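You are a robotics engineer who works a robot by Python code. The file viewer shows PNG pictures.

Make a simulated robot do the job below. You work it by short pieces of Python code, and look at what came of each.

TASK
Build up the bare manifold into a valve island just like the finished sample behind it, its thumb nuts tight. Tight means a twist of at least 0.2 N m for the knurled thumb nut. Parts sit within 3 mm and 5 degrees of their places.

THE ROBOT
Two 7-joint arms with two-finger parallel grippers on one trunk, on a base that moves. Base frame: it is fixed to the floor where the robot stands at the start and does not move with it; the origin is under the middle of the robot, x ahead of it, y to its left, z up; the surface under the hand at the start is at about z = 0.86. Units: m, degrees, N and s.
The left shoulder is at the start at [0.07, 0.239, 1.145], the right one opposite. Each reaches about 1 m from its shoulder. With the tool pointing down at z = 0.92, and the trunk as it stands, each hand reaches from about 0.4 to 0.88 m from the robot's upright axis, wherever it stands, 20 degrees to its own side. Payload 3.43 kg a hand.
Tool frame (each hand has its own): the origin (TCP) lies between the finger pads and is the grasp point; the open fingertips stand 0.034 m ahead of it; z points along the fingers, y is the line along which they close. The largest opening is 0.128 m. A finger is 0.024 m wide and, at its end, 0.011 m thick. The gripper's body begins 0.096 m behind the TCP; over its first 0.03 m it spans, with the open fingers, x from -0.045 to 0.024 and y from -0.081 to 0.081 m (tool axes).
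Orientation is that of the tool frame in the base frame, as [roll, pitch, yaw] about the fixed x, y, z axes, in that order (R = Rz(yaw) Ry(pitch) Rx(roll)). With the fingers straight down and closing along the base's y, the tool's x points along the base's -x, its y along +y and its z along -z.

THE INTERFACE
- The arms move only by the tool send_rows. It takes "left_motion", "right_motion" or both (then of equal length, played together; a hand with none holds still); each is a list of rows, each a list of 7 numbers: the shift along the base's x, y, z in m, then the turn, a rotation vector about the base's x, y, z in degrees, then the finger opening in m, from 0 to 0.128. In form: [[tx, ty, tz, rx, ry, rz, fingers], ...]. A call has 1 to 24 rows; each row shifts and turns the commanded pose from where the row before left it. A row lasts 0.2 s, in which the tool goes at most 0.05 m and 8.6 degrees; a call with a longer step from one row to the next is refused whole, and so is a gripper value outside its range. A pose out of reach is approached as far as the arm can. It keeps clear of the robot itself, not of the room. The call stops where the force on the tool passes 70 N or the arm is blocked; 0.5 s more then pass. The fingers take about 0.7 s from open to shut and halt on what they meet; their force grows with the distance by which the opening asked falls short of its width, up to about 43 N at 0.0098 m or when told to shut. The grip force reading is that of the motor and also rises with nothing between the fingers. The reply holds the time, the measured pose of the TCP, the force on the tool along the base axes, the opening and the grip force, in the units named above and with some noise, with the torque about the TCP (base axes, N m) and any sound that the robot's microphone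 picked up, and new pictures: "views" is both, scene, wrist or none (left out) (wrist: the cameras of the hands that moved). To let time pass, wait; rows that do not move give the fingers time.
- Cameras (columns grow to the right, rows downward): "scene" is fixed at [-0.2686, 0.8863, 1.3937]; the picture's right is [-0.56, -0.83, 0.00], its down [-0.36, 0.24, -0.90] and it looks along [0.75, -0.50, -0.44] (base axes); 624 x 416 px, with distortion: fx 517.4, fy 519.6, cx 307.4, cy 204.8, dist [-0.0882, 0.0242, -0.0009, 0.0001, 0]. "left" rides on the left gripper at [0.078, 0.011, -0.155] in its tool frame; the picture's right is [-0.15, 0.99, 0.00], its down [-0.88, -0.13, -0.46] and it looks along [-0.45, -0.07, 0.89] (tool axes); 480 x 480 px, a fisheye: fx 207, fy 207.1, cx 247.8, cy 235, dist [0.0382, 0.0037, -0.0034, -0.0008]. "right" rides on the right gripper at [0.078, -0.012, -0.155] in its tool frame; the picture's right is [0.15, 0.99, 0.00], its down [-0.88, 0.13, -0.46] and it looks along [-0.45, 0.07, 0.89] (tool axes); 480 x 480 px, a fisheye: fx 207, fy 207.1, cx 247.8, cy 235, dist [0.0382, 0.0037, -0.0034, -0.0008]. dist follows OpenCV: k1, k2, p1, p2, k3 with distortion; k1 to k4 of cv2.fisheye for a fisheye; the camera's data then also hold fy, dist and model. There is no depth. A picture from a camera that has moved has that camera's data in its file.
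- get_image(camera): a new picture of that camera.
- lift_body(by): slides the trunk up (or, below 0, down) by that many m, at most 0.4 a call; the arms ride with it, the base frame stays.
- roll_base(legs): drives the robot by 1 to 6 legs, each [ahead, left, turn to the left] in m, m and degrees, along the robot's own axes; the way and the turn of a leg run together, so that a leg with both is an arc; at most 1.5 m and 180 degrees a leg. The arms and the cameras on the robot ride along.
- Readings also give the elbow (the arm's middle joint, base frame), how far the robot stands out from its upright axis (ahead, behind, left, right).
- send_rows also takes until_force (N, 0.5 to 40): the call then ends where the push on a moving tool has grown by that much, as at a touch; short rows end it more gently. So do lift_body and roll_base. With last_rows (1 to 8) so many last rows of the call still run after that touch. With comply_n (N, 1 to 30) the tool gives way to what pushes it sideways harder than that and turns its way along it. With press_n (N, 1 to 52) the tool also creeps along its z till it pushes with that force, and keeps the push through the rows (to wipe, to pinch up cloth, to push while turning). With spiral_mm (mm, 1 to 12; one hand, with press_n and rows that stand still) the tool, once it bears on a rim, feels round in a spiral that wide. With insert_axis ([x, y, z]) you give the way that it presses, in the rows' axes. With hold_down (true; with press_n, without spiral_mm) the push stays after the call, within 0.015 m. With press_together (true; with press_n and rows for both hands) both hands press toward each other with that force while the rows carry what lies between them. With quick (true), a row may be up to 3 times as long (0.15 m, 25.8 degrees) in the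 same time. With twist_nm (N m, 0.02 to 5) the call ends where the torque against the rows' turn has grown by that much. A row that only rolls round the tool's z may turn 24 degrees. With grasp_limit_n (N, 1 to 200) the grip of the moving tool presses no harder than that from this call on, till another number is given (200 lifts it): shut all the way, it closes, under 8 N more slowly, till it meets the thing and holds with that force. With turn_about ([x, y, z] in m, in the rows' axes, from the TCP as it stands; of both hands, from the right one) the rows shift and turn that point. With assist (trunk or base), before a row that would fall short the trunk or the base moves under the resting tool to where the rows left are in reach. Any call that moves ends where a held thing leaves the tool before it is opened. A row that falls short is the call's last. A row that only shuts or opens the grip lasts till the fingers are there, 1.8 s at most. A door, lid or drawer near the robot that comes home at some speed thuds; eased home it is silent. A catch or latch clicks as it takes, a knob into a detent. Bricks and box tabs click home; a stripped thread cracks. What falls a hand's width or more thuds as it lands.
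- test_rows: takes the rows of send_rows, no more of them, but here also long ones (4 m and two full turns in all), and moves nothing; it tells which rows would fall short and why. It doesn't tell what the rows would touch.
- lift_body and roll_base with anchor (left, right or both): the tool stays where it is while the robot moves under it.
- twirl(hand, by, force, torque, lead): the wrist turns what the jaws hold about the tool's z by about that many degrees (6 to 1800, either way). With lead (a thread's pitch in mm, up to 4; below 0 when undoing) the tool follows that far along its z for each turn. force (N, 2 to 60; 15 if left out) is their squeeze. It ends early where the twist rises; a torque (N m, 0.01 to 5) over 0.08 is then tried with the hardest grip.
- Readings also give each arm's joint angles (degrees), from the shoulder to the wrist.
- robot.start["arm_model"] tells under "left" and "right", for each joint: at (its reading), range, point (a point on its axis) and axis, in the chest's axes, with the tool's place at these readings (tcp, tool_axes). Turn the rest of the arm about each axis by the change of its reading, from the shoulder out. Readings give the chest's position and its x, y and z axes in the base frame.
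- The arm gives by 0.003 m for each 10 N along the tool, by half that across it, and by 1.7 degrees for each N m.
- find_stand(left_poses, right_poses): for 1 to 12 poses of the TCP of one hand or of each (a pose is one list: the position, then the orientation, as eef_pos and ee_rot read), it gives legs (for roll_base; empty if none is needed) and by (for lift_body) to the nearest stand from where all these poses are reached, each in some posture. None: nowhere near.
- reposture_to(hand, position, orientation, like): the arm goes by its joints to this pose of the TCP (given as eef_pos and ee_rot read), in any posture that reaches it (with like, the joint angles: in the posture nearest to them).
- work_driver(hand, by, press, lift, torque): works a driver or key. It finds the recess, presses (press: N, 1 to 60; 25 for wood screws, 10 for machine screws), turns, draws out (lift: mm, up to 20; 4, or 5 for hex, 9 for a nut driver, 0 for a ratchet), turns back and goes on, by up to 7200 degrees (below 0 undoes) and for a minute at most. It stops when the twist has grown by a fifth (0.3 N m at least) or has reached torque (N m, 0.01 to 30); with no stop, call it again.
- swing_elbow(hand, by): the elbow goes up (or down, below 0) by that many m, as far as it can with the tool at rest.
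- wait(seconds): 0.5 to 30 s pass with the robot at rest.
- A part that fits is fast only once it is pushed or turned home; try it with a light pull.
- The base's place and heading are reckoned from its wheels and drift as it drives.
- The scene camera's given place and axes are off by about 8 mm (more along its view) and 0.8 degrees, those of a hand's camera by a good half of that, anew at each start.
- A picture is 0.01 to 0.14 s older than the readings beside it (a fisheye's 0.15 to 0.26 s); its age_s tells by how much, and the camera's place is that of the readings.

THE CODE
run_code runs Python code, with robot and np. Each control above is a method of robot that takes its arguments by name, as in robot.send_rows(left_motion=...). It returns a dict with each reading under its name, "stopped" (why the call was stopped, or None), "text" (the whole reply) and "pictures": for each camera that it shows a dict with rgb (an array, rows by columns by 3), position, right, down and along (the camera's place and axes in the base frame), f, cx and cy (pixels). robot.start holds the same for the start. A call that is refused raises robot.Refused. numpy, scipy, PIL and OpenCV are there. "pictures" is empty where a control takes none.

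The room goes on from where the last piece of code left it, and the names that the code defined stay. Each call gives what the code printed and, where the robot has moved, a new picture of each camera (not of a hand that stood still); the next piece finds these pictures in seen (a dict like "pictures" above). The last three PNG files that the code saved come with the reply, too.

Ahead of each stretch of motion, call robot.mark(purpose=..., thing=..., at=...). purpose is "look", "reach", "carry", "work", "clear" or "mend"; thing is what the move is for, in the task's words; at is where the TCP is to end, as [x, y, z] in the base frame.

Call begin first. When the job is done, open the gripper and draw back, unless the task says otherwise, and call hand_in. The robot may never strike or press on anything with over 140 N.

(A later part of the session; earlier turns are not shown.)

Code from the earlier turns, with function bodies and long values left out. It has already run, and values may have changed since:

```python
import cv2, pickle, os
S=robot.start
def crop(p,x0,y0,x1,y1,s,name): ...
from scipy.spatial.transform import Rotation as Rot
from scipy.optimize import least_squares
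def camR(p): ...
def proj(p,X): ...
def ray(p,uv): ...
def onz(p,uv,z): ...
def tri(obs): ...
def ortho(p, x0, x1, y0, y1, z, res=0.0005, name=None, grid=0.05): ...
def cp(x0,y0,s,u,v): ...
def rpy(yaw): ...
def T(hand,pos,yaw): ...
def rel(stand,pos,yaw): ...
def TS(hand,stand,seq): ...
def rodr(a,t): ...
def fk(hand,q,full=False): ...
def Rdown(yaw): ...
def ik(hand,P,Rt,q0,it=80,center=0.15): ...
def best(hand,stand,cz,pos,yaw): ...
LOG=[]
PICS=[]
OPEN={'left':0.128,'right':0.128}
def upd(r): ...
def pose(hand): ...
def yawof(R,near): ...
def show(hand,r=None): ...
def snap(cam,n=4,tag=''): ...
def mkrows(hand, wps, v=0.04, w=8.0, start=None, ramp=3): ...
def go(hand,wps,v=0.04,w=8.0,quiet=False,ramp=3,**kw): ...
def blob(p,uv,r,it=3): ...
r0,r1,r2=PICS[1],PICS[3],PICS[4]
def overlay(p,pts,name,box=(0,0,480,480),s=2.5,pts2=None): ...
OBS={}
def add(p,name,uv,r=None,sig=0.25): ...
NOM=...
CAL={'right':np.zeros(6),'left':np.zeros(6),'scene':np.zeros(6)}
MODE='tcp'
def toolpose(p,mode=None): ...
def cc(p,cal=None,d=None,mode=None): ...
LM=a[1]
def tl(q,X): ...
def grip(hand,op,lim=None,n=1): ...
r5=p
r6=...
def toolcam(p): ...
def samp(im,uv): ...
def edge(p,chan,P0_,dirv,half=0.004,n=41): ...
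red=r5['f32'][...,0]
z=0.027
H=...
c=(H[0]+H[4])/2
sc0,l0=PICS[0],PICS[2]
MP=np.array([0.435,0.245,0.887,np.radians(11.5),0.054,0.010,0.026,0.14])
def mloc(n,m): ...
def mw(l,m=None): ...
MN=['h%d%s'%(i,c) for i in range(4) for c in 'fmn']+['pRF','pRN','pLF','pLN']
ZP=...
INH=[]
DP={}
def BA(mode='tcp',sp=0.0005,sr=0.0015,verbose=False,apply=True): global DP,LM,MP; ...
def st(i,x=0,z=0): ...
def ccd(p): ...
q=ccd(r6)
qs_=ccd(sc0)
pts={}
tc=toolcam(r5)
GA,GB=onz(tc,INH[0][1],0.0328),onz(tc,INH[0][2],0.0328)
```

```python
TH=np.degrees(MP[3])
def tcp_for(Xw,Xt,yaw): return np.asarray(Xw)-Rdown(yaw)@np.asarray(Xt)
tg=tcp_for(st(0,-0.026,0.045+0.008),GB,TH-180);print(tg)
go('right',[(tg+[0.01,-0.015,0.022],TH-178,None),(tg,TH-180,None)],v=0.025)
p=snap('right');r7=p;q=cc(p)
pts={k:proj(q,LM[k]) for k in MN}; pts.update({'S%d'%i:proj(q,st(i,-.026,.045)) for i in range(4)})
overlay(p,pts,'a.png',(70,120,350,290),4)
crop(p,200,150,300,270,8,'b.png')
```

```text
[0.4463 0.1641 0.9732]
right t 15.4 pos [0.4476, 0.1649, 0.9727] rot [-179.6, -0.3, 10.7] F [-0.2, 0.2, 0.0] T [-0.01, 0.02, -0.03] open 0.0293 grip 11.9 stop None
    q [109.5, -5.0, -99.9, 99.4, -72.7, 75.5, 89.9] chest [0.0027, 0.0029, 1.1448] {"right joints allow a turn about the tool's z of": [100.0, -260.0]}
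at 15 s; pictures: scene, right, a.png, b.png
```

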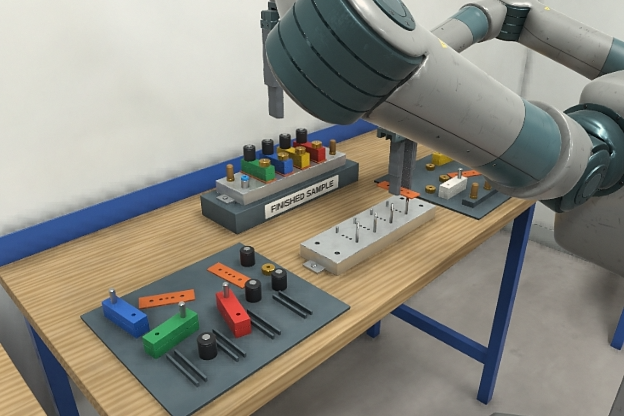

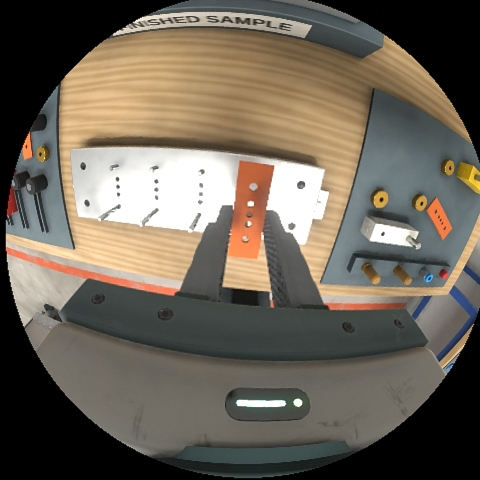

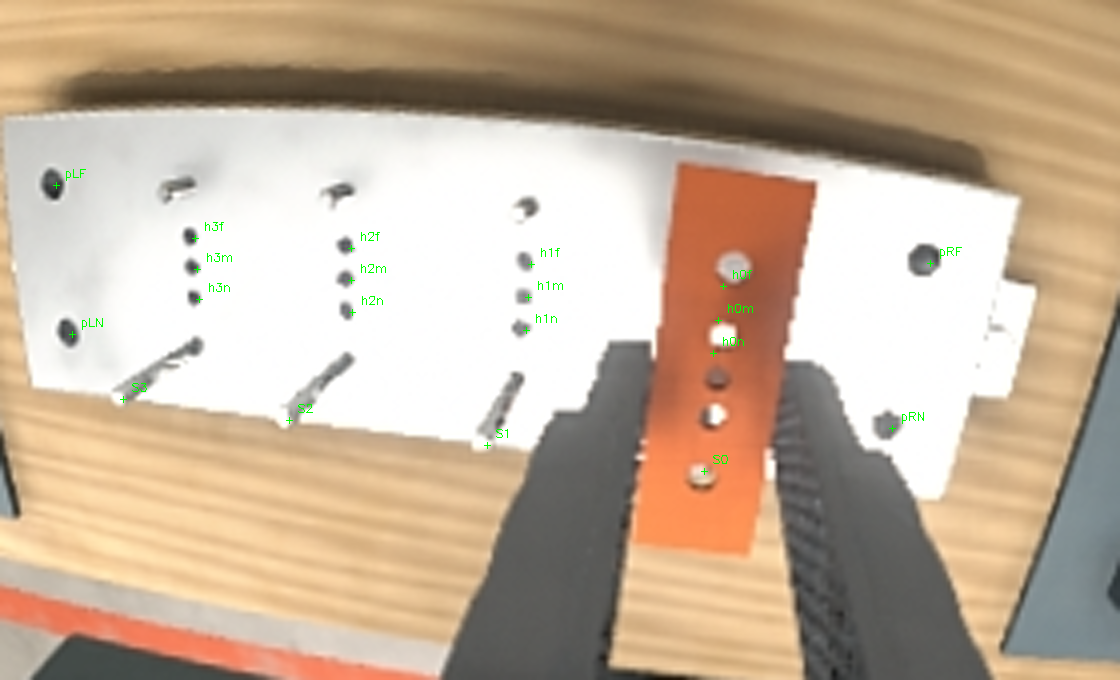

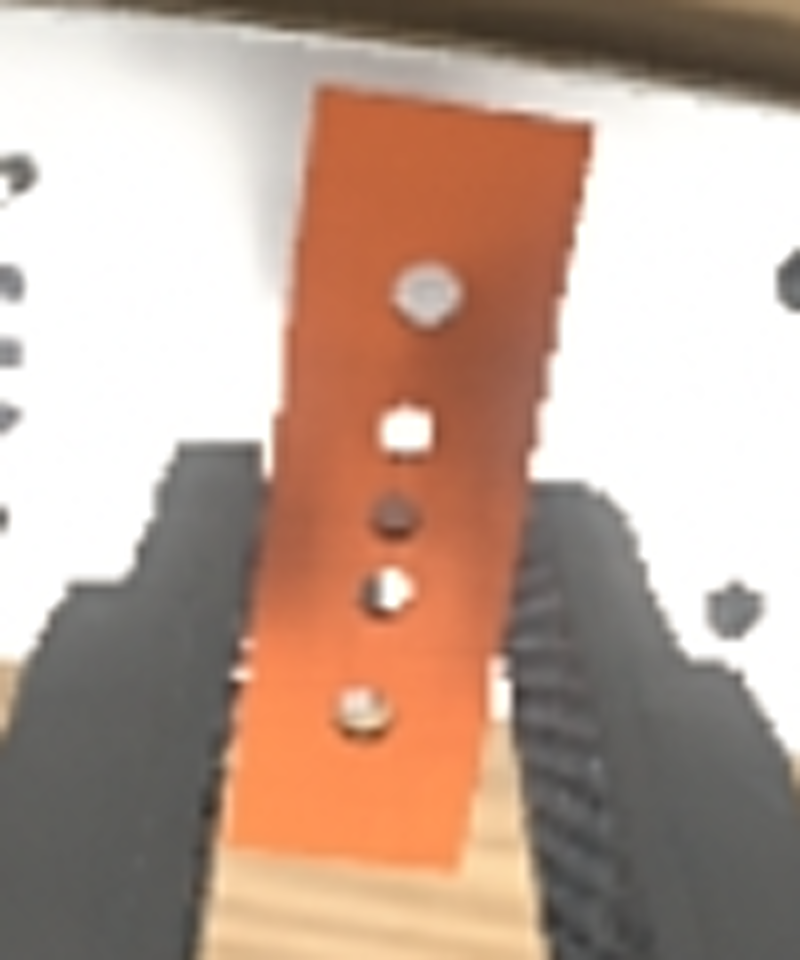

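```python
def rad(q,n):
    r={'h':0.0025,'p':0.005}.get(n[0],0.003); return r*207/np.linalg.norm(LM[n]-q['position'])*1.1+1.3
def locate(p,names,sp=0.0007,sr=0.002,store=True):
    d=np.zeros(6)
    for it in range(2):
        q=cc(p,d=d); uv=np.array([blob(p,proj(q,LM[n]),rad(q,n),4) for n in names]); X=np.array([LM[n] for n in names])
        s=least_squares(lambda d:np.r_[((proj(cc(p,d=d),X)-uv)/0.2).ravel(),d/np.array([sp]*3+[sr]*3)],d,x_scale=1e-3,loss='soft_l1',f_scale=2.5); d=s.x
    e=proj(cc(p,d=d),X)-uv
    print('locate d',np.round(d*1e3,2),'res',dict(zip(names,np.round(np.linalg.norm(e,axis=1),1).tolist())))
    if store:
        for n,u,ee in zip(names,uv,e):
            if np.linalg.norm(ee)<0.8: OBS[(p['id'],n)]=(u,0.25)
    DP[p['id']]=d
    return cc(p,d=d)
q=locate(r7,[n for n in MN if n[:2]!='h0']+['n1','n2','wh','n3'])
BA('pic',apply=False);BA(verbose=True)
q=ccd(r7)
print('err stud',tl(q,GB)-st(0,-.026,.045),'dowel',tl(q,GA)-st(0,.026,.045))
print(toolpose(r7,'pic')[0]-r7['tcp'],q['T']-r7['tcp'])
```

```text
locate d [-0.14 -1.75  0.15 -1.71 -0.86  0.5 ] res {'h1f': 0.2, 'h1m': 0.3, 'h1n': 0.1, 'h2f': 0.1, 'h2m': 0.1, 'h2n': 0.0, 'h3f': 0.1, 'h3m': 0.1, 'h3n': 0.1, 'pRF': 0.2, 'pRN': 0.1, 'pLF': 0.2, 'pLN': 0.1, 'n1': 0.2, 'n2': 0.1, 'wh': 0.2, 'n3': 0.2}
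pic cost 82.5 dof 245
right [-4.86  0.18 11.41 -5.53  9.14  7.7 ] +- [0.69 0.35 1.   1.19 1.83 2.3 ]
left [ 2.19 -0.32  0.99  0.84  3.88 -5.95] +- [3.18 2.55 3.44 5.22 6.19 3.37]
scene [-7.21  8.08  5.18  4.16  2.9  -7.59] +- [6.4  3.02 5.62 3.27 6.53 3.46]
manifold [0.4361 0.2475 0.8865 0.192  0.0553 0.0101 0.0262 0.1407] 11.003378546891827 +- [0.78 0.59 1.02 2.37 0.17 0.08 0.1  0.39]
tcp cost 72.1 dof 245
right [-5.31  0.72 11.89 -4.25 10.51 12.32] +- [0.69 0.35 1.01 1.19 1.82 2.3 ]
left [ 1.05 -0.13  1.04 -0.23  2.7  -3.65] +- [3.18 2.55 3.44 5.22 6.2  3.38]
scene [ -4.93  10.03   5.38   4.83   1.95 -10.68] +- [6.41 3.02 5.62 3.27 6.54 3.46]
manifold [0.4369 0.2477 0.8869 0.188  0.0553 0.0101 0.0262 0.1406] 10.772309286004011 +- [0.78 0.59 1.03 2.38 0.17 0.08 0.1  0.39]
cRF [0.5163 0.0949 0.8889] [3.  1.9 8.4]
cRN [0.4216 0.0768 0.8874] [3.7 1.1 5.4]
g1a [ 0.6094 -0.0009  0.8668] [0.4 0.5 1. ]
g1b [ 0.5889 -0.0488  0.8669] [0.5 0.6 0.9]
g2a [ 0.5421 -0.1368  0.8681] [0.7 0.9 0.8]
g2b [ 0.5262 -0.1869  0.8667] [0.8 1.1 0.9]
mR1 [0.6448 0.0616 0.8648] [0.5 0.5 1. ]
mR2 [0.3537 0.0065 0.8649] [1.6 1.  1. ]
mR3 [ 0.4171 -0.3237  0.8649] [1.9 2.2 1. ]
n1 [ 0.5127 -0.0059  0.8751] [0.5 0.5 1.1]
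n2 [ 0.5381 -0.0838  0.8754] [0.5 0.7 1.1]
n3 [ 0.6146 -0.1122  0.8756] [0.5 0.8 1.2]
wh [ 0.4727 -0.0223  0.8933] [0.6 0.6 1. ]
0 scene [0. 0. 0. 0. 0. 0.] rms 0.26
1 right [ 0.12 -0.36  0.28 -0.39  0.29 -0.68] rms 0.33
2 left [-0.01 -0.   -0.    0.01  0.08  0.13] rms 0.43
3 right [ 0.7   0.23 -0.12  0.36 -1.5   0.53] rms 0.34
4 right [-0.05  0.04  0.96 -0.83  0.6  -2.49] rms 0.38
6 right [-0.62  0.47 -0.35  0.77  0.29 -0.23] rms 0.51
8 right [-0.15  0.11 -0.04 -0.02 -0.21  0.04] rms 0.23
11 right [ 0.06  0.2  -0.84  1.52  0.23  1.86] rms 0.39
12 right [-0.04 -0.71  0.1  -0.96 -0.35  0.51] rms 0.37
err stud [ 0.0011 -0.0008  0.008 ] dowel [ 0.0012 -0.0007  0.0082]
[-0.0008 -0.0008 -0.0014] [-0.     -0.0007  0.0001]
at 15 s; pictures: none, as the robot has not moved
```

```python
def step(hand,d,n=1,rot=(0,0,0),op=None,quiet=False,**kw):
    if op is not None: OPEN[hand]=op
    r=upd(robot.send_rows(**{hand+'_motion':[[float(x) for x in np.r_[np.array(d)/n,np.array(rot)/n,OPEN[hand]]]]*n},**kw))
    if not quiet: show(hand,r)
    return r
step('right',[-0.0011,0.0008,-0.0045],2)
p=snap('right');q=locate(p,[n for n in MN if n[:2]!='h0']+['n1','n2','wh','n3'])
print('err stud',tl(q,GB)-st(0,-.026,.045),'dowel',tl(q,GA)-st(0,.026,.045))
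crop(p,200,150,300,270,8,'b.png')
```

```text
right t 16.2 pos [0.4453, 0.1647, 0.9681] rot [-179.7, -0.4, 10.7] F [1.0, -0.7, 1.6] T [-0.03, 0.01, 0.04] open 0.0293 grip 12.5 stop None
    q [109.3, -5.2, -100.1, 99.5, -73.0, 75.3, 90.2] chest [0.0027, 0.0028, 1.1449] {"right joints allow a turn about the tool's z of": [100.0, -260.0]}
locate d [ 0.34  1.87  0.19  2.13  0.22 -1.03] res {'h1f': 0.1, 'h1m': 0.1, 'h1n': 0.1, 'h2f': 0.1, 'h2m': 0.0, 'h2n': 0.2, 'h3f': 0.1, 'h3m': 0.1, 'h3n': 0.0, 'pRF': 0.4, 'pRN': 0.2, 'pLF': 0.1, 'pLN': 0.2, 'n1': 0.0, 'n2': 0.1, 'wh': 0.1, 'n3': 0.1}
err stud [-0.0008  0.0017  0.0034] dowel [-0.0007  0.0017  0.0038]
at 16 s; pictures: scene, right, b.png
```

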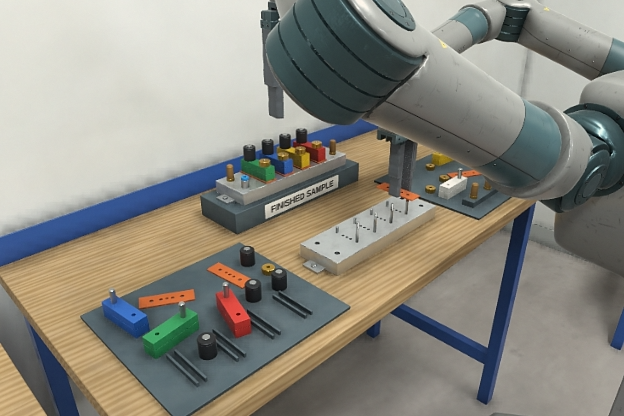

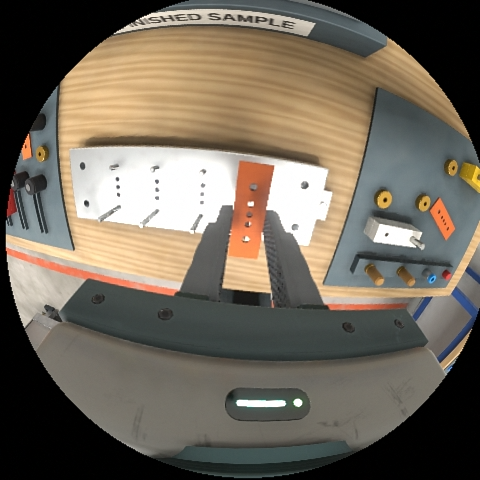

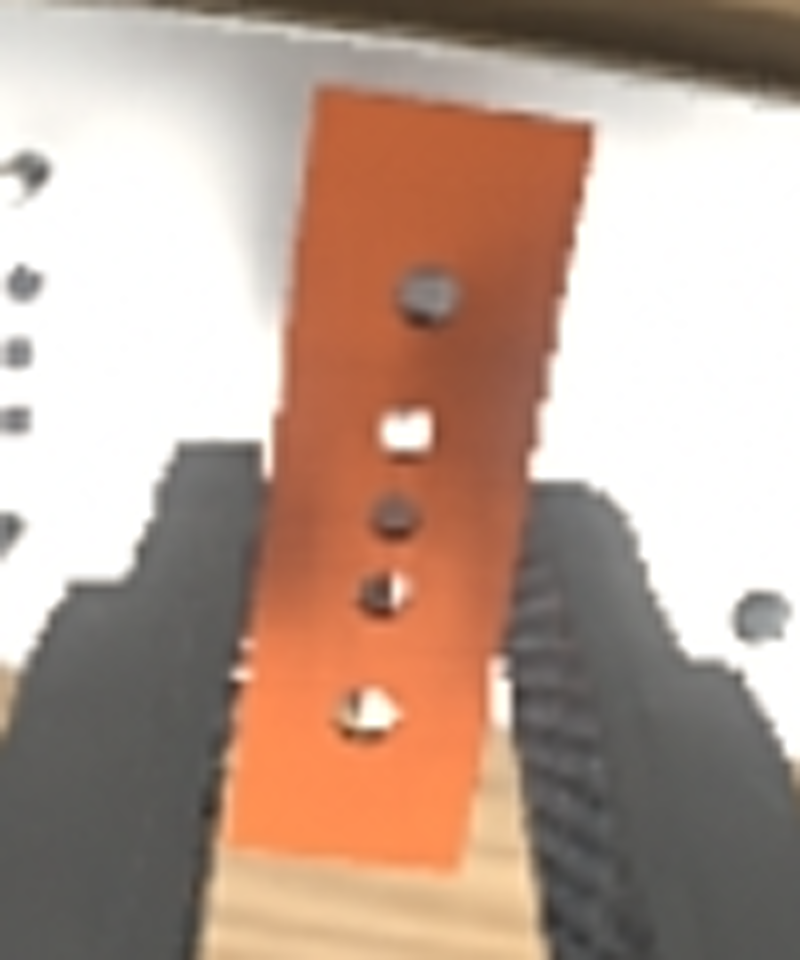

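```python
NS=[n for n in MN if n[:2]!='h0']+['n1','n2','wh','n3']
print('pic pose',toolpose(p,'pic')[0],Rot.from_matrix(toolpose(p,'pic')[1]).as_euler('xyz',degrees=True))
for i in range(3):
    p=snap('right',1); q=locate(p,NS,store=False)
    print(p['age_s'],toolpose(p,'pic')[0],Rot.from_matrix(toolpose(p,'pic')[1]).as_euler('xyz',degrees=True),q['T'],'err stud',tl(q,GB)-st(0,-.026,.045))
for p in PICS:
    if p['cam']=='right':
        T_,R_=toolpose(p,'pic');print(p['id'],p['tcp'],(T_-p['tcp'])*1e3,Rot.from_matrix(R_@p['R'].T).as_rotvec()*1e3, DP.get(p['id'],np.zeros(6))*1e3)
```

```text
pic pose [0.446  0.1642 0.9682] [-179.6548   -0.4809   10.7159]
locate d [ 0.33  1.88  0.19  2.09  0.15 -1.  ] res {'h1f': 0.1, 'h1m': 0.1, 'h1n': 0.1, 'h2f': 0.1, 'h2m': 0.0, 'h2n': 0.2, 'h3f': 0.0, 'h3m': 0.2, 'h3n': 0.0, 'pRF': 0.4, 'pRN': 0.2, 'pLF': 0.1, 'pLN': 0.2, 'n1': 0.1, 'n2': 0.1, 'wh': 0.1, 'n3': 0.1}
0.17 [0.446  0.1642 0.9682] [-179.6548   -0.4809   10.7159] [0.4456 0.1666 0.9683] err stud [-0.0008  0.0017  0.0034]
locate d [ 0.34  1.88  0.2   2.11  0.19 -1.01] res {'h1f': 0.1, 'h1m': 0.1, 'h1n': 0.1, 'h2f': 0.1, 'h2m': 0.0, 'h2n': 0.2, 'h3f': 0.0, 'h3m': 0.2, 'h3n': 0.0, 'pRF': 0.4, 'pRN': 0.2, 'pLF': 0.1, 'pLN': 0.2, 'n1': 0.0, 'n2': 0.1, 'wh': 0.1, 'n3': 0.1}
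0.17 [0.446  0.1642 0.9682] [-179.6548   -0.4809   10.7159] [0.4456 0.1666 0.9683] err stud [-0.0008  0.0017  0.0034]
locate d [ 0.33  1.88  0.19  2.1   0.19 -0.98] res {'h1f': 0.1, 'h1m': 0.1, 'h1n': 0.1, 'h2f': 0.1, 'h2m': 0.0, 'h2n': 0.2, 'h3f': 0.0, 'h3m': 0.1, 'h3n': 0.0, 'pRF': 0.4, 'pRN': 0.2, 'pLF': 0.1, 'pLN': 0.1, 'n1': 0.0, 'n2': 0.1, 'wh': 0.1, 'n3': 0.1}
0.17 [0.446  0.1642 0.9682] [-179.6548   -0.4809   10.7159] [0.4456 0.1666 0.9683] err stud [-0.0008  0.0017  0.0034]
1 [0.7179 0.0051 1.1661] [0.4387 0.2907 0.4036] [ 0.184  -0.7402  2.1751] [ 0.122  -0.3603  0.2785 -0.3905  0.2906 -0.6846]
3 [ 0.6565 -0.013   1.0806] [ 1.0019 -0.5195  0.2517] [ 0.9754  1.1978 -2.5501] [ 0.695   0.2322 -0.1239  0.3607 -1.4999  0.5329]
4 [ 0.5987 -0.0276  0.9749] [1.0946 0.4821 0.6823] [0.725  1.1564 0.8722] [-0.0479  0.0449  0.9589 -0.8286  0.5955 -2.4912]
5 [ 0.6011 -0.0258  0.9223] [ 0.0869  0.6112 -1.3942] [ 3.0345 -1.4741 -1.3976] [0. 0. 0. 0. 0. 0.]
6 [ 0.6011 -0.0258  0.9223] [ 0.0869  0.6112 -1.3942] [ 3.0345 -1.4741 -1.3976] [-0.6244  0.4706 -0.3469  0.766   0.2888 -0.2341]
8 [ 0.581  -0.0126  0.8996] [ 1.2601 -0.818  -0.2207] [ 1.9802 -2.7856  0.1601] [-0.1461  0.1092 -0.0385 -0.0169 -0.2111  0.0394]
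10 [ 0.5815 -0.0128  0.8999] [ 0.6209 -1.0873 -0.6007] [ 2.9884 -1.3167 -0.4657] [0. 0. 0. 0. 0. 0.]
11 [0.519  0.0591 1.0009] [-0.355   0.6919 -0.6264] [ 2.5841  0.3973 -0.5727] [ 0.0631  0.2002 -0.8372  1.52    0.2251  1.8607]
12 [0.4476 0.1649 0.9727] [-0.7886 -0.8468 -1.3572] [ 0.304  -0.8873 -2.2467] [-0.0397 -0.7089  0.1042 -0.9629 -0.3547  0.508 ]
13 [0.4453 0.1647 0.9681] [ 0.7472 -0.5351  0.0831] [ 1.0378 -1.2412  0.2835] [ 0.34    1.8709  0.1905  2.134   0.2226 -1.0341]
14 [0.4453 0.1647 0.9681] [ 0.7472 -0.5351  0.0831] [ 1.0378 -1.2412  0.2835] [ 0.3334  1.8769  0.1875  2.0855  0.1477 -0.9973]
15 [0.4453 0.1647 0.9681] [ 0.7472 -0.5351  0.0831] [ 1.0378 -1.2412  0.2835] [ 0.3382  1.8843  0.1953  2.1134  0.1922 -1.0113]
16 [0.4453 0.1647 0.9681] [ 0.7472 -0.5351  0.0831] [ 1.0378 -1.2412  0.2835] [ 0.3345  1.8795  0.1864  2.104   0.1861 -0.9824]
at 16 s; pictures: none, as the robot has not moved
```

```python
def toolpose(p,mode=None):
    mode=mode or MODE
    if mode=='tcp': return p['tcp'],p['R']
    if 'tp_'+mode not in p:
        t,Rc=NOM[p['cam']]; R=camR(p).T@Rc.T; T_=p['position']-R@t
        if mode=='avg':
            T_=(T_+p['tcp'])/2; R=Rot.from_rotvec(Rot.from_matrix(R@p['R'].T).as_rotvec()/2).as_matrix()@p['R']
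        p['tp_'+mode]=(T_,R)
    return p['tp_'+mode]
MODE='avg'
BA('avg',sp=0.0008,sr=0.002)
q=locate(PICS[13],NS,0.001,0.003);e=tl(q,GB)-st(0,-.026,.045);print(e)
tc=toolcam(r5);GA,GB=onz(tc,INH[0][1],0.0328),onz(tc,INH[0][2],0.0328)
e=tl(q,GB)-st(0,-.026,.045);print(e)
step('right',[-e[0]*.8,-e[1]*.8,-0.0005],2)
p=snap('right');q=locate(p,NS,0.001,0.003)
print('err stud',tl(q,GB)-st(0,-.026,.045),'dowel',tl(q,GA)-st(0,.026,.045))
crop(p,200,150,300,270,8,'b.png')
```

```text
avg cost 65.6 dof 279
right [-5.13  0.66 11.95 -3.57  9.36  8.93] +- [0.79 0.38 1.04 1.3  1.99 2.51]
left [ 1.08 -1.39  2.38  1.59  3.1  -5.42] +- [3.25 2.6  3.57 5.3  6.25 3.63]
scene [-4.1   5.43  5.31  4.55  3.6  -7.98] +- [6.54 3.28 5.59 3.26 6.51 3.57]
manifold [0.4367 0.2466 0.8873 0.1913 0.0551 0.01   0.0261 0.1403] 10.960236785219083 +- [0.9  0.65 1.05 2.57 0.19 0.07 0.11 0.46]
locate d [-0.13  1.28 -0.09  1.49  0.53 -1.42] res {'h1f': 0.1, 'h1m': 0.1, 'h1n': 0.1, 'h2f': 0.1, 'h2m': 0.0, 'h2n': 0.2, 'h3f': 0.0, 'h3m': 0.1, 'h3n': 0.0, 'pRF': 0.3, 'pRN': 0.2, 'pLF': 0.1, 'pLN': 0.1, 'n1': 0.0, 'n2': 0.1, 'wh': 0.0, 'n3': 0.1}
[-0.0009  0.0018  0.0028]
[-0.0006  0.0018  0.0028]
right t 16.7 pos [0.4453, 0.1647, 0.968] rot [-179.6, -0.3, 10.7] F [0.9, -2.8, 5.1] T [-0.05, 0.09, 0.04] open 0.0293 grip 11.9 stop None
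    q [109.3, -5.3, -100.1, 99.4, -73.0, 75.3, 90.1] chest [0.0025, 0.0025, 1.1449] {"right joints allow a turn about the tool's z of": [100.0, -260.0]}
locate d [-0.54  0.78 -0.2   1.17 -0.44 -1.3 ] res {'h1f': 0.1, 'h1m': 0.0, 'h1n': 0.2, 'h2f': 0.1, 'h2m': 0.2, 'h2n': 0.1, 'h3f': 0.1, 'h3m': 0.1, 'h3n': 0.0, 'pRF': 0.3, 'pRN': 0.2, 'pLF': 0.2, 'pLN': 0.1, 'n1': 0.1, 'n2': 0.1, 'wh': 0.1, 'n3': 0.1}
err stud [-0.001   0.0013  0.0026] dowel [-0.0009  0.0012  0.003 ]
at 17 s; pictures: scene, b.png
```

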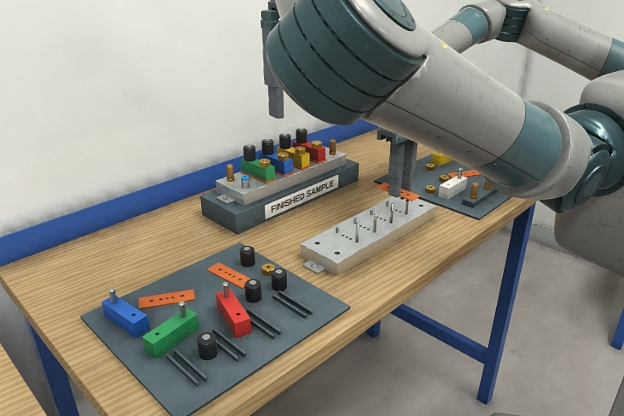

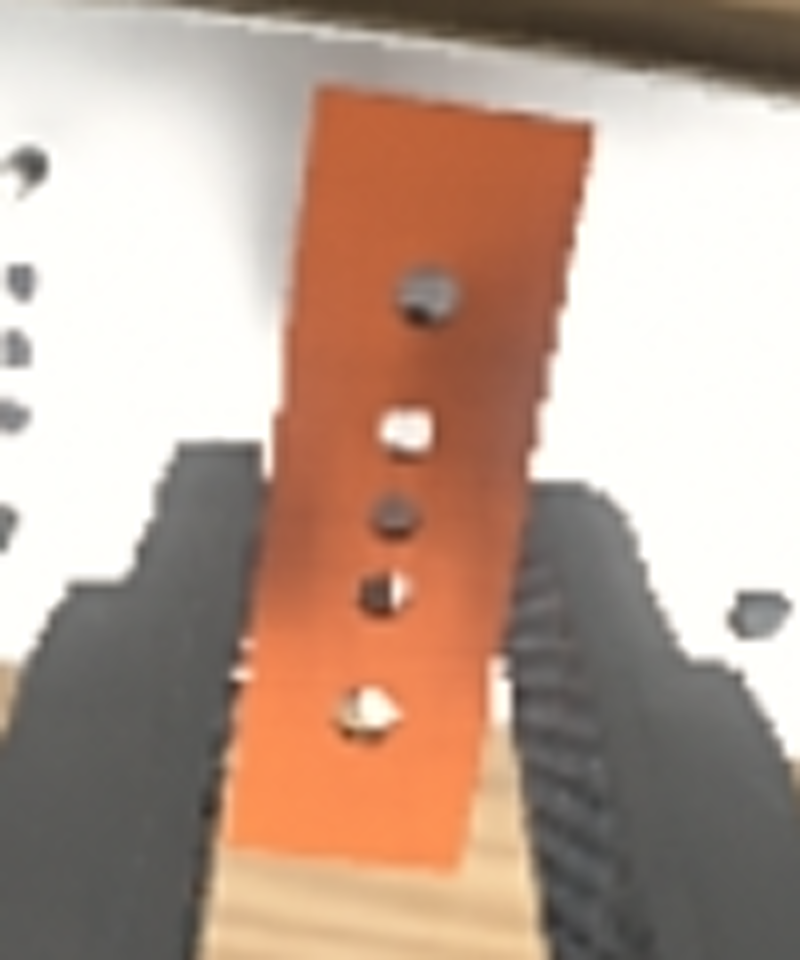

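```python
r=upd(robot.wait(seconds=0.5));show('right')
p=snap('right');q=locate(p,NS,0.001,0.003,store=False)
print('err stud',tl(q,GB)-st(0,-.026,.045),'dowel',tl(q,GA)-st(0,.026,.045))
s_=snap('scene');crop(s_,370,170,430,225,16,'a.png')
l_=snap('left');crop(l_,110,205,170,260,16,'b.png')
print(LOG[-2]['text'])
```

```text
right t 17.2 pos [0.4456, 0.1645, 0.9676] rot [-179.7, -0.3, 10.8] F [0.5, -1.7, 4.7] T [-0.08, 0.08, 0.05] open 0.0293 grip 11.6 stop None
    q [109.2, -5.3, -100.1, 99.3, -72.9, 75.4, 89.9] chest [0.0024, 0.0027, 1.1448] {"right joints allow a turn about the tool's z of": [100.0, -260.0], 'stopped in row 12 (right hand)': "the force on the tool changed by as much as was asked; the commanded pose now lies on the row's line, as far along as the tool got", 'left_mean force': [-0.28, 0.16, -0.1], 'right_mean force': [0.18, -1.68, 4.37]}
locate d [-0.22  0.44  0.04  0.58  0.92 -0.57] res {'h1f': 0.2, 'h1m': 0.0, 'h1n': 0.1, 'h2f': 0.1, 'h2m': 0.2, 'h2n': 0.1, 'h3f': 0.1, 'h3m': 0.1, 'h3n': 0.1, 'pRF': 0.4, 'pRN': 0.4, 'pLF': 0.1, 'pLN': 0.1, 'n1': 0.1, 'n2': 0.1, 'wh': 0.1, 'n3': 0.0}
err stud [-0.0008  0.0011  0.0023] dowel [-0.0006  0.0011  0.0025]
t: 16.7
left_eef_pos: [0.3275, 0.4649, 1.2289]
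left_ee_rot: [-179.9, -0.1, -180.0]
left_wrist_force: [0.0, -0.2, 0.1]
left_ft_torque: [0.01, 0.03, 0.01]
left_opening: 0.1282
left_grasp_force: 0.0
left_joint angles: [12.8, 114.5, 24.0, 116.1, -49.7, 109.1, -144.3]
left_elbow: [0.0558, 0.6216, 1.3379]
right_eef_pos: [0.4453, 0.1647, 0.968]
right_ee_rot: [-179.6, -0.3, 10.7]
right_wrist_force: [0.9, -2.8, 5.1]
right_ft_torque: [-0.05, 0.09, 0.04]
right_opening: 0.0293
right_grasp_force: 11.9
right_joint angles: [109.3, -5.3, -100.1, 99.4, -73.0, 75.3, 90.1]
right_elbow: [0.4719, -0.1697, 1.2777]
right joints allow a turn about the tool's z of: [100.0, -260.0]
trunk travel left (down, up): [-0.624, 0.316]
robot x, y, heading: [0.0008, -0.0028, 0.1]
stands out: [0.549, 0.299, 0.713, 0.302]
chest position: [0.0025, 0.0025, 1.1449]
chest axes: [[1.0, -0.0001, -0.0026], [0.0001, 1.0, -0.002], [0.0026, 0.002, 1.0]]
at 17 s; pictures: scene, a.png, b.png
```

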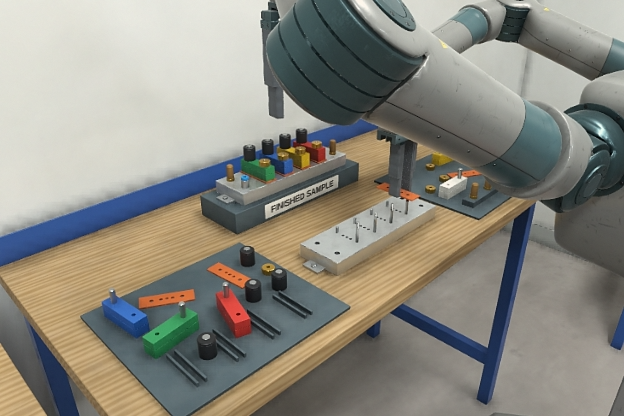

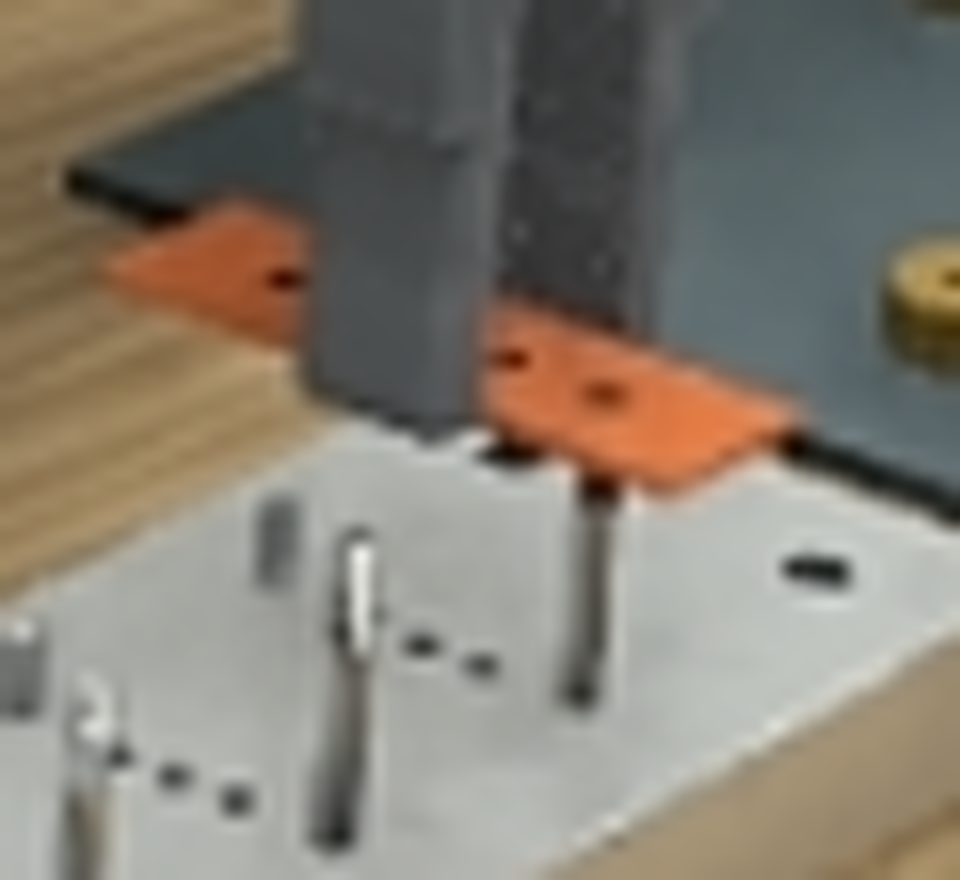

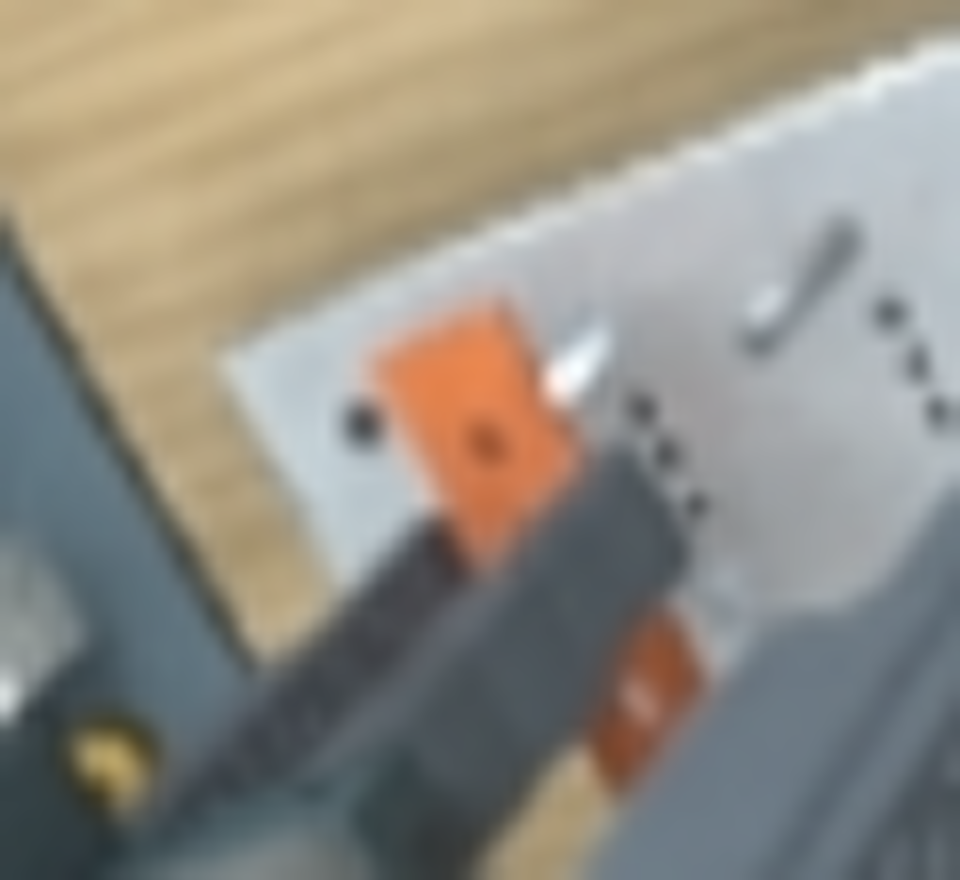

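```python
def show(hand,r=None):
    r=r or LOG[-1]
    print(hand,'t',r['t'],'pos',r[hand+'_eef_pos'],'rot',r[hand+'_ee_rot'],'F',r[hand+'_wrist_force'],'T',r[hand+'_ft_torque'],'open',r[hand+'_opening'],'grip',r[hand+'_grasp_force'],'stop',r['stopped'])
    print('    q',r[hand+'_joint angles'],{k:v for k,v in r.items() if k not in S and k!='pictures' and not k.startswith('stopped') and 'allow' not in k})
step('right',[0.0006,-0.0011,0.0003],2)
p=snap('right');q=locate(p,NS,0.001,0.003,store=False)
print('err stud',tl(q,GB)-st(0,-.026,.045),'dowel',tl(q,GA)-st(0,.026,.045))
crop(p,200,150,300,270,8,'b.png')
```

```text
right t 18.0 pos [0.4472, 0.1626, 0.9673] rot [-179.7, -0.2, 10.8] F [-0.2, 1.4, -0.1] T [0.02, 0.02, -0.01] open 0.0293 grip 12.0 stop None
    q [109.2, -4.9, -100.2, 99.6, -73.0, 75.3, 89.9] {}
locate d [-0.68  0.44 -0.51  0.4   0.2  -1.37] res {'h1f': 0.2, 'h1m': 0.2, 'h1n': 0.2, 'h2f': 0.1, 'h2m': 0.1, 'h2n': 0.0, 'h3f': 0.1, 'h3m': 0.1, 'h3n': 0.1, 'pRF': 0.1, 'pRN': 0.4, 'pLF': 0.2, 'pLN': 0.0, 'n1': 0.1, 'n2': 0.0, 'wh': 0.2, 'n3': 0.1}
err stud [ 0.0001 -0.0006  0.001 ] dowel [ 0.0003 -0.0007  0.0012]
at 18 s; pictures: scene, b.png
```

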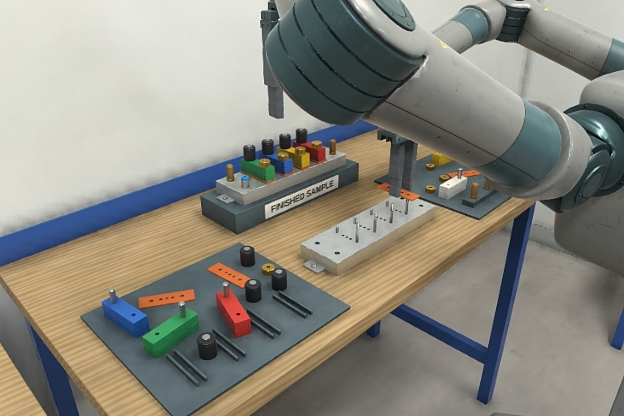

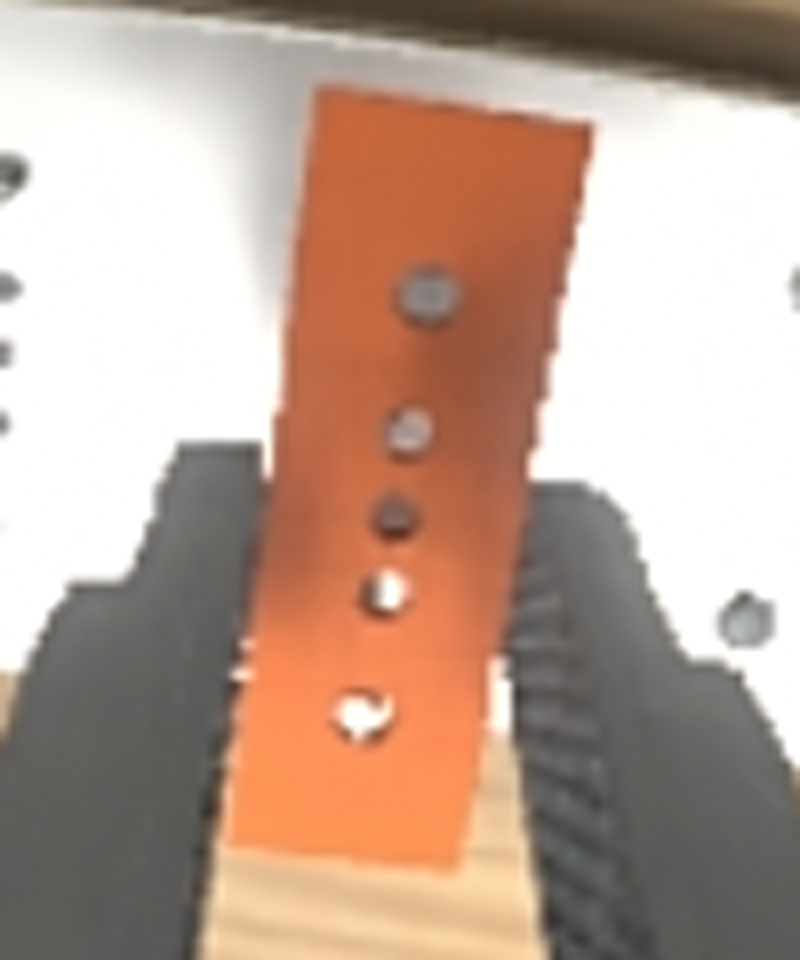

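```python
rows=[[0,0.0004,-0.003,0,0,0.1,0]]+[[0,0,-0.0045,0,0,0,0]]*8+[[0,0,-0.002,0,0,0,0]]*4
r=upd(robot.send_rows(right_motion=rows,until_force=4));show('right')
NS2=[n for n in MN if n[:2]!='h0']+['n1','wh']
p=snap('right');q=locate(p,NS2,0.001,0.003)
print('err stud',tl(q,GB)-st(0,-.026,0),'dowel',tl(q,GA)-st(0,.026,0))
crop(p,200,150,300,270,8,'b.png')
```

```text
right t 20.1 pos [0.4472, 0.1641, 0.9441] rot [-179.8, -0.1, 11.0] F [-0.7, -0.8, -1.0] T [-0.02, 0.02, 0.03] open 0.0293 grip 11.7 stop stopped in row 8 (right hand): the force on the tool changed by as much as was asked; the commanded pose now lies on the row's line, as far along as the tool got
    q [107.3, -5.6, -101.9, 99.6, -75.0, 73.9, 90.5] {}
locate d [-0.31  0.77 -1.23  0.97  0.4  -1.94] res {'h1f': 0.1, 'h1m': 0.2, 'h1n': 0.0, 'h2f': 0.1, 'h2m': 0.1, 'h2n': 0.1, 'h3f': 0.1, 'h3m': 0.1, 'h3n': 0.1, 'pRF': 0.4, 'pRN': 6.5, 'pLF': 0.1, 'pLN': 0.2, 'n1': 0.2, 'wh': 0.1}
err stud [0.0005 0.0004 0.022 ] dowel [0.0006 0.0004 0.0221]
at 20 s; pictures: scene, right, b.png
```

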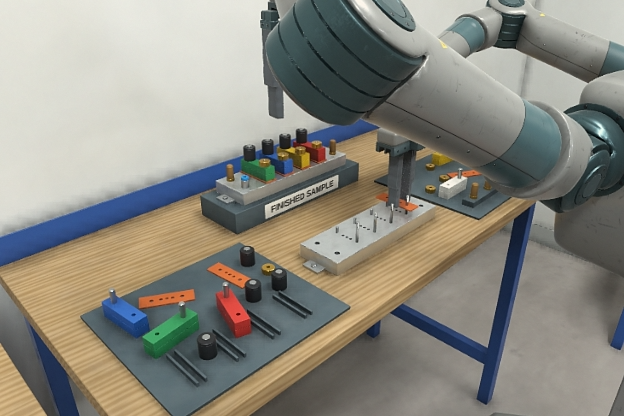

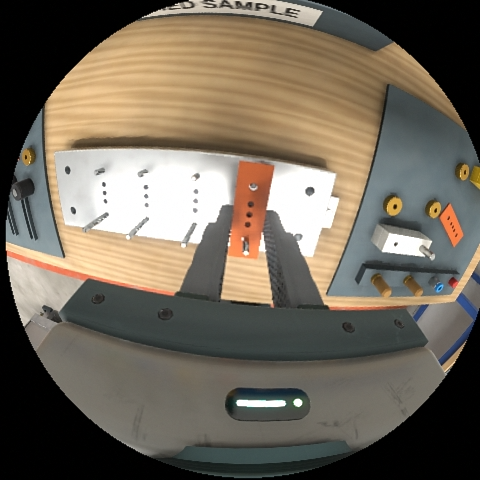

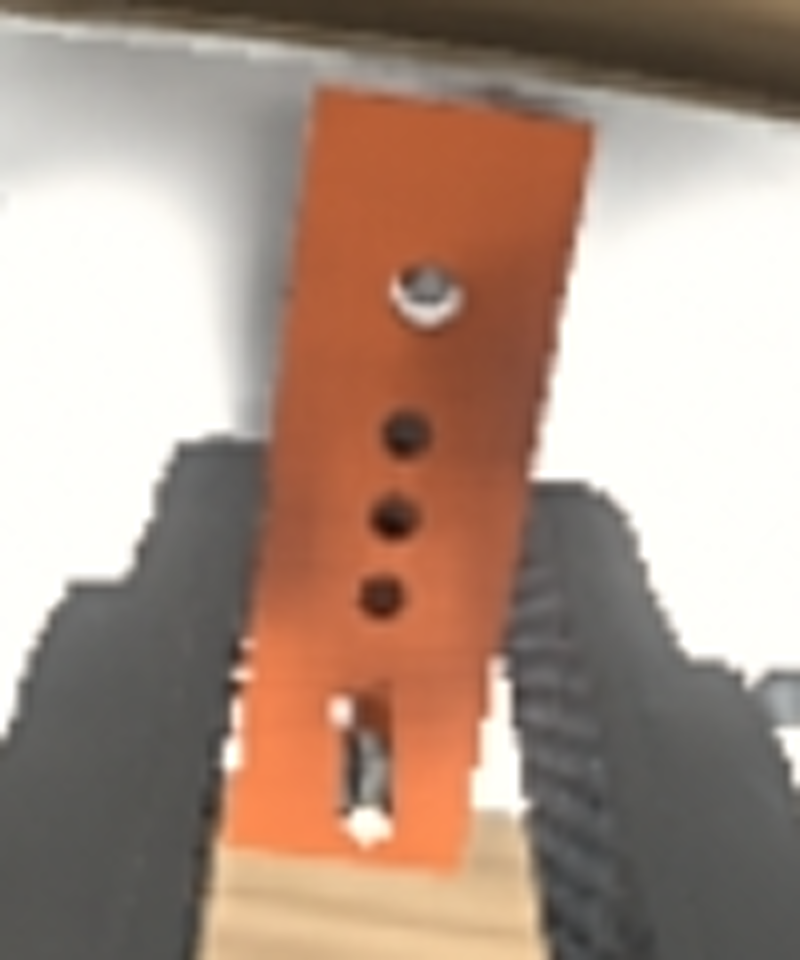

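```python
rows=[[-0.0004,-0.0004,-0.003,0,0,0,0]]+[[0,0,-0.003,0,0,0,0]]*5+[[0,0,-0.002,0,0,0,0]]*2
r=upd(robot.send_rows(right_motion=rows,until_force=6));show('right')
NS2=[n for n in MN if n[:2]!='h0' and n!='pRN']+['n1','wh']
p=snap('right');q=locate(p,NS2,0.001,0.003)
print('err stud',tl(q,GB)-st(0,-.026,0),'dowel',tl(q,GA)-st(0,.026,0))
crop(p,200,150,300,270,8,'b.png')
```

```text
right t 22.4 pos [0.4469, 0.1643, 0.924] rot [-179.8, -0.2, 10.9] F [0.1, 0.3, 0.9] T [-0.03, -0.02, -0.01] open 0.0293 grip 11.8 stop stopped in row 8 (right hand): the force on the tool changed by as much as was asked; the commanded pose now lies on the row's line, as far along as the tool got
    q [105.9, -5.9, -103.3, 99.9, -76.8, 72.6, 91.2] {}
locate d [-0.73  0.7  -0.19  1.02 -0.21 -1.55] res {'h1f': 0.0, 'h1m': 0.1, 'h1n': 0.1, 'h2f': 0.1, 'h2m': 0.1, 'h2n': 0.1, 'h3f': 0.1, 'h3m': 0.1, 'h3n': 0.2, 'pRF': 0.2, 'pLF': 0.2, 'pLN': 0.1, 'n1': 0.0, 'wh': 0.1}
err stud [-0.0002  0.0006  0.0033] dowel [-0.0001  0.0006  0.0036]
at 22 s; pictures: scene, right, b.png
```

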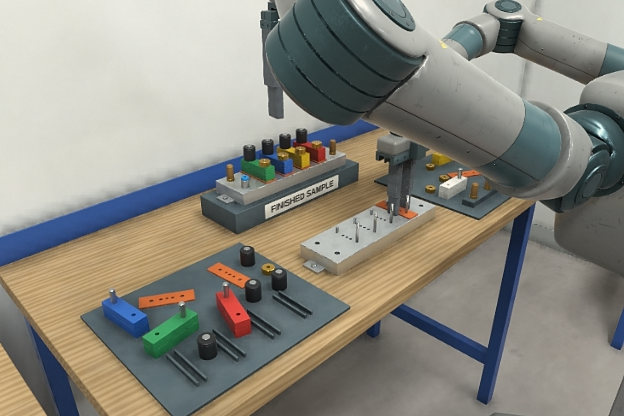

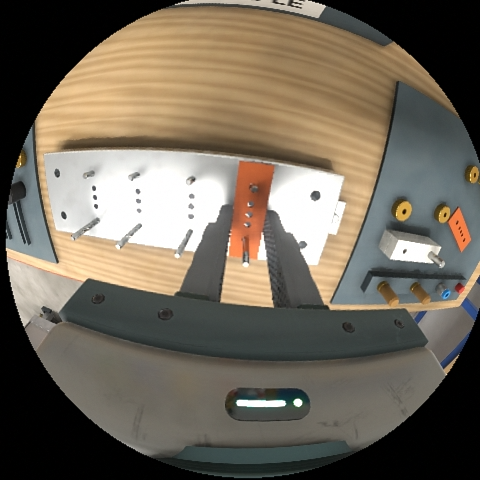

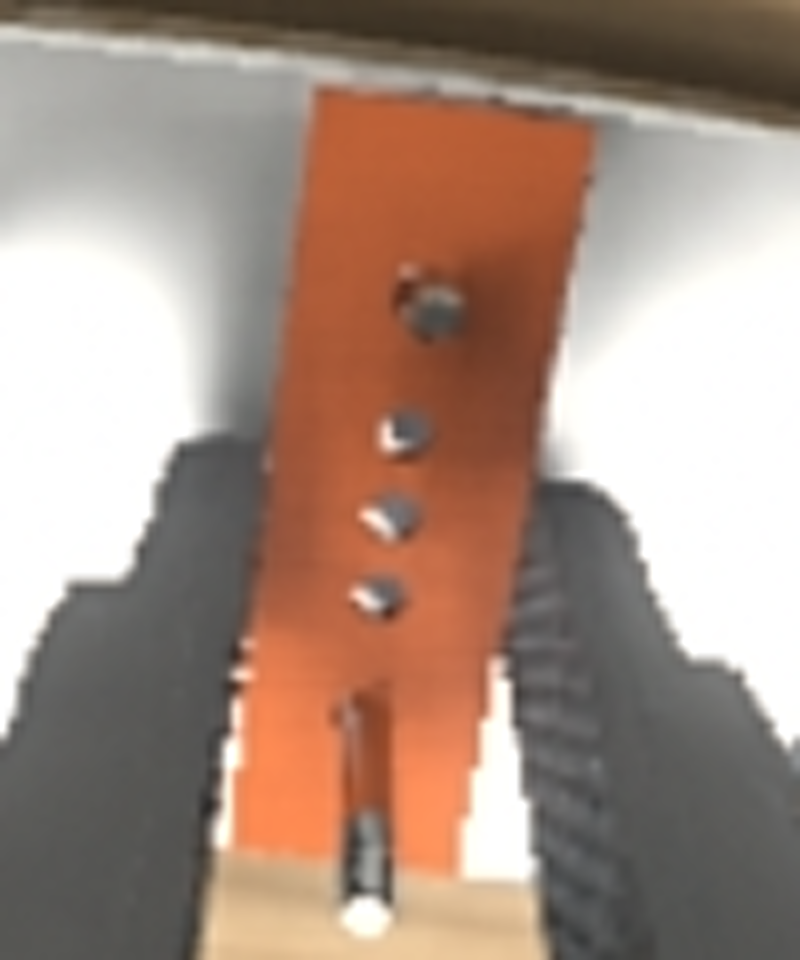

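```python
robot.mark(purpose='clear',thing='gasket',at=[0.447,0.164,0.985])
grip('right',0.046)
P_,_=pose('right')
go('right',[(P_+[0,0,0.062],None,None)],v=0.03,ramp=2)
p=snap('right');q=locate(p,NS,0.001,0.003);crop(p,180,140,320,270,6,'b.png')
c=(LM['g2a']+LM['g2b'])/2;d=LM['g2a']-LM['g2b'];yw=np.degrees(np.arctan2(d[1],d[0]))-180;print(c,yw)
robot.mark(purpose='reach',thing='gasket',at=[c[0],c[1],0.90])
go('right',[([0.50,0.0,1.0],-140,None),([c[0],c[1]+0.01,0.975],yw,None),([c[0],c[1],0.92],yw,None)])
p=snap('right');q=cc(p)
overlay(p,{k:proj(q,X) for k,X in LM.items()},'a.png',(100,60,380,320),4)
```

```text
right t 22.9 pos [0.4455, 0.1631, 0.9245] rot [-179.8, -0.1, 10.9] F [-0.3, 0.4, 0.4] T [0.0, 0.0, -0.01] open 0.0465 grip 0.2 stop None
    q [105.9, -5.9, -103.4, 100.0, -76.7, 72.7, 91.2] {'left_mean force': [-0.12, -0.08, -0.05], 'right_mean force': [-0.14, -0.19, 0.35]}
right t 24.1 pos [0.4461, 0.1639, 0.9854] rot [-179.8, -0.1, 11.0] F [-1.0, 0.2, 0.0] T [-0.01, 0.0, -0.03] open 0.0465 grip 0.0 stop None
    q [110.3, -4.9, -98.6, 98.9, -71.5, 76.9, 89.4] {}
locate d [-0.19  0.54 -2.21  1.88 -0.5  -1.88] res {'h1f': 0.1, 'h1m': 0.0, 'h1n': 0.2, 'h2f': 0.1, 'h2m': 0.1, 'h2n': 0.2, 'h3f': 0.0, 'h3m': 0.1, 'h3n': 0.0, 'pRF': 0.3, 'pRN': 10.0, 'pLF': 0.1, 'pLN': 0.1, 'n1': 0.2, 'n2': 0.1, 'wh': 0.1, 'n3': 0.1}
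[ 0.5351 -0.1622  0.8674] -107.30855751603993
right t 27.0 pos [0.5353, -0.1605, 0.9216] rot [-179.9, 0.2, 72.6] F [-0.4, 0.2, 0.2] T [-0.06, 0.01, 0.0] open 0.0465 grip 0.1 stop None
    q [100.2, 38.1, -101.0, 115.5, -84.8, 82.4, 3.6] {}
at 27 s; pictures: scene, right, b.png, a.png
```

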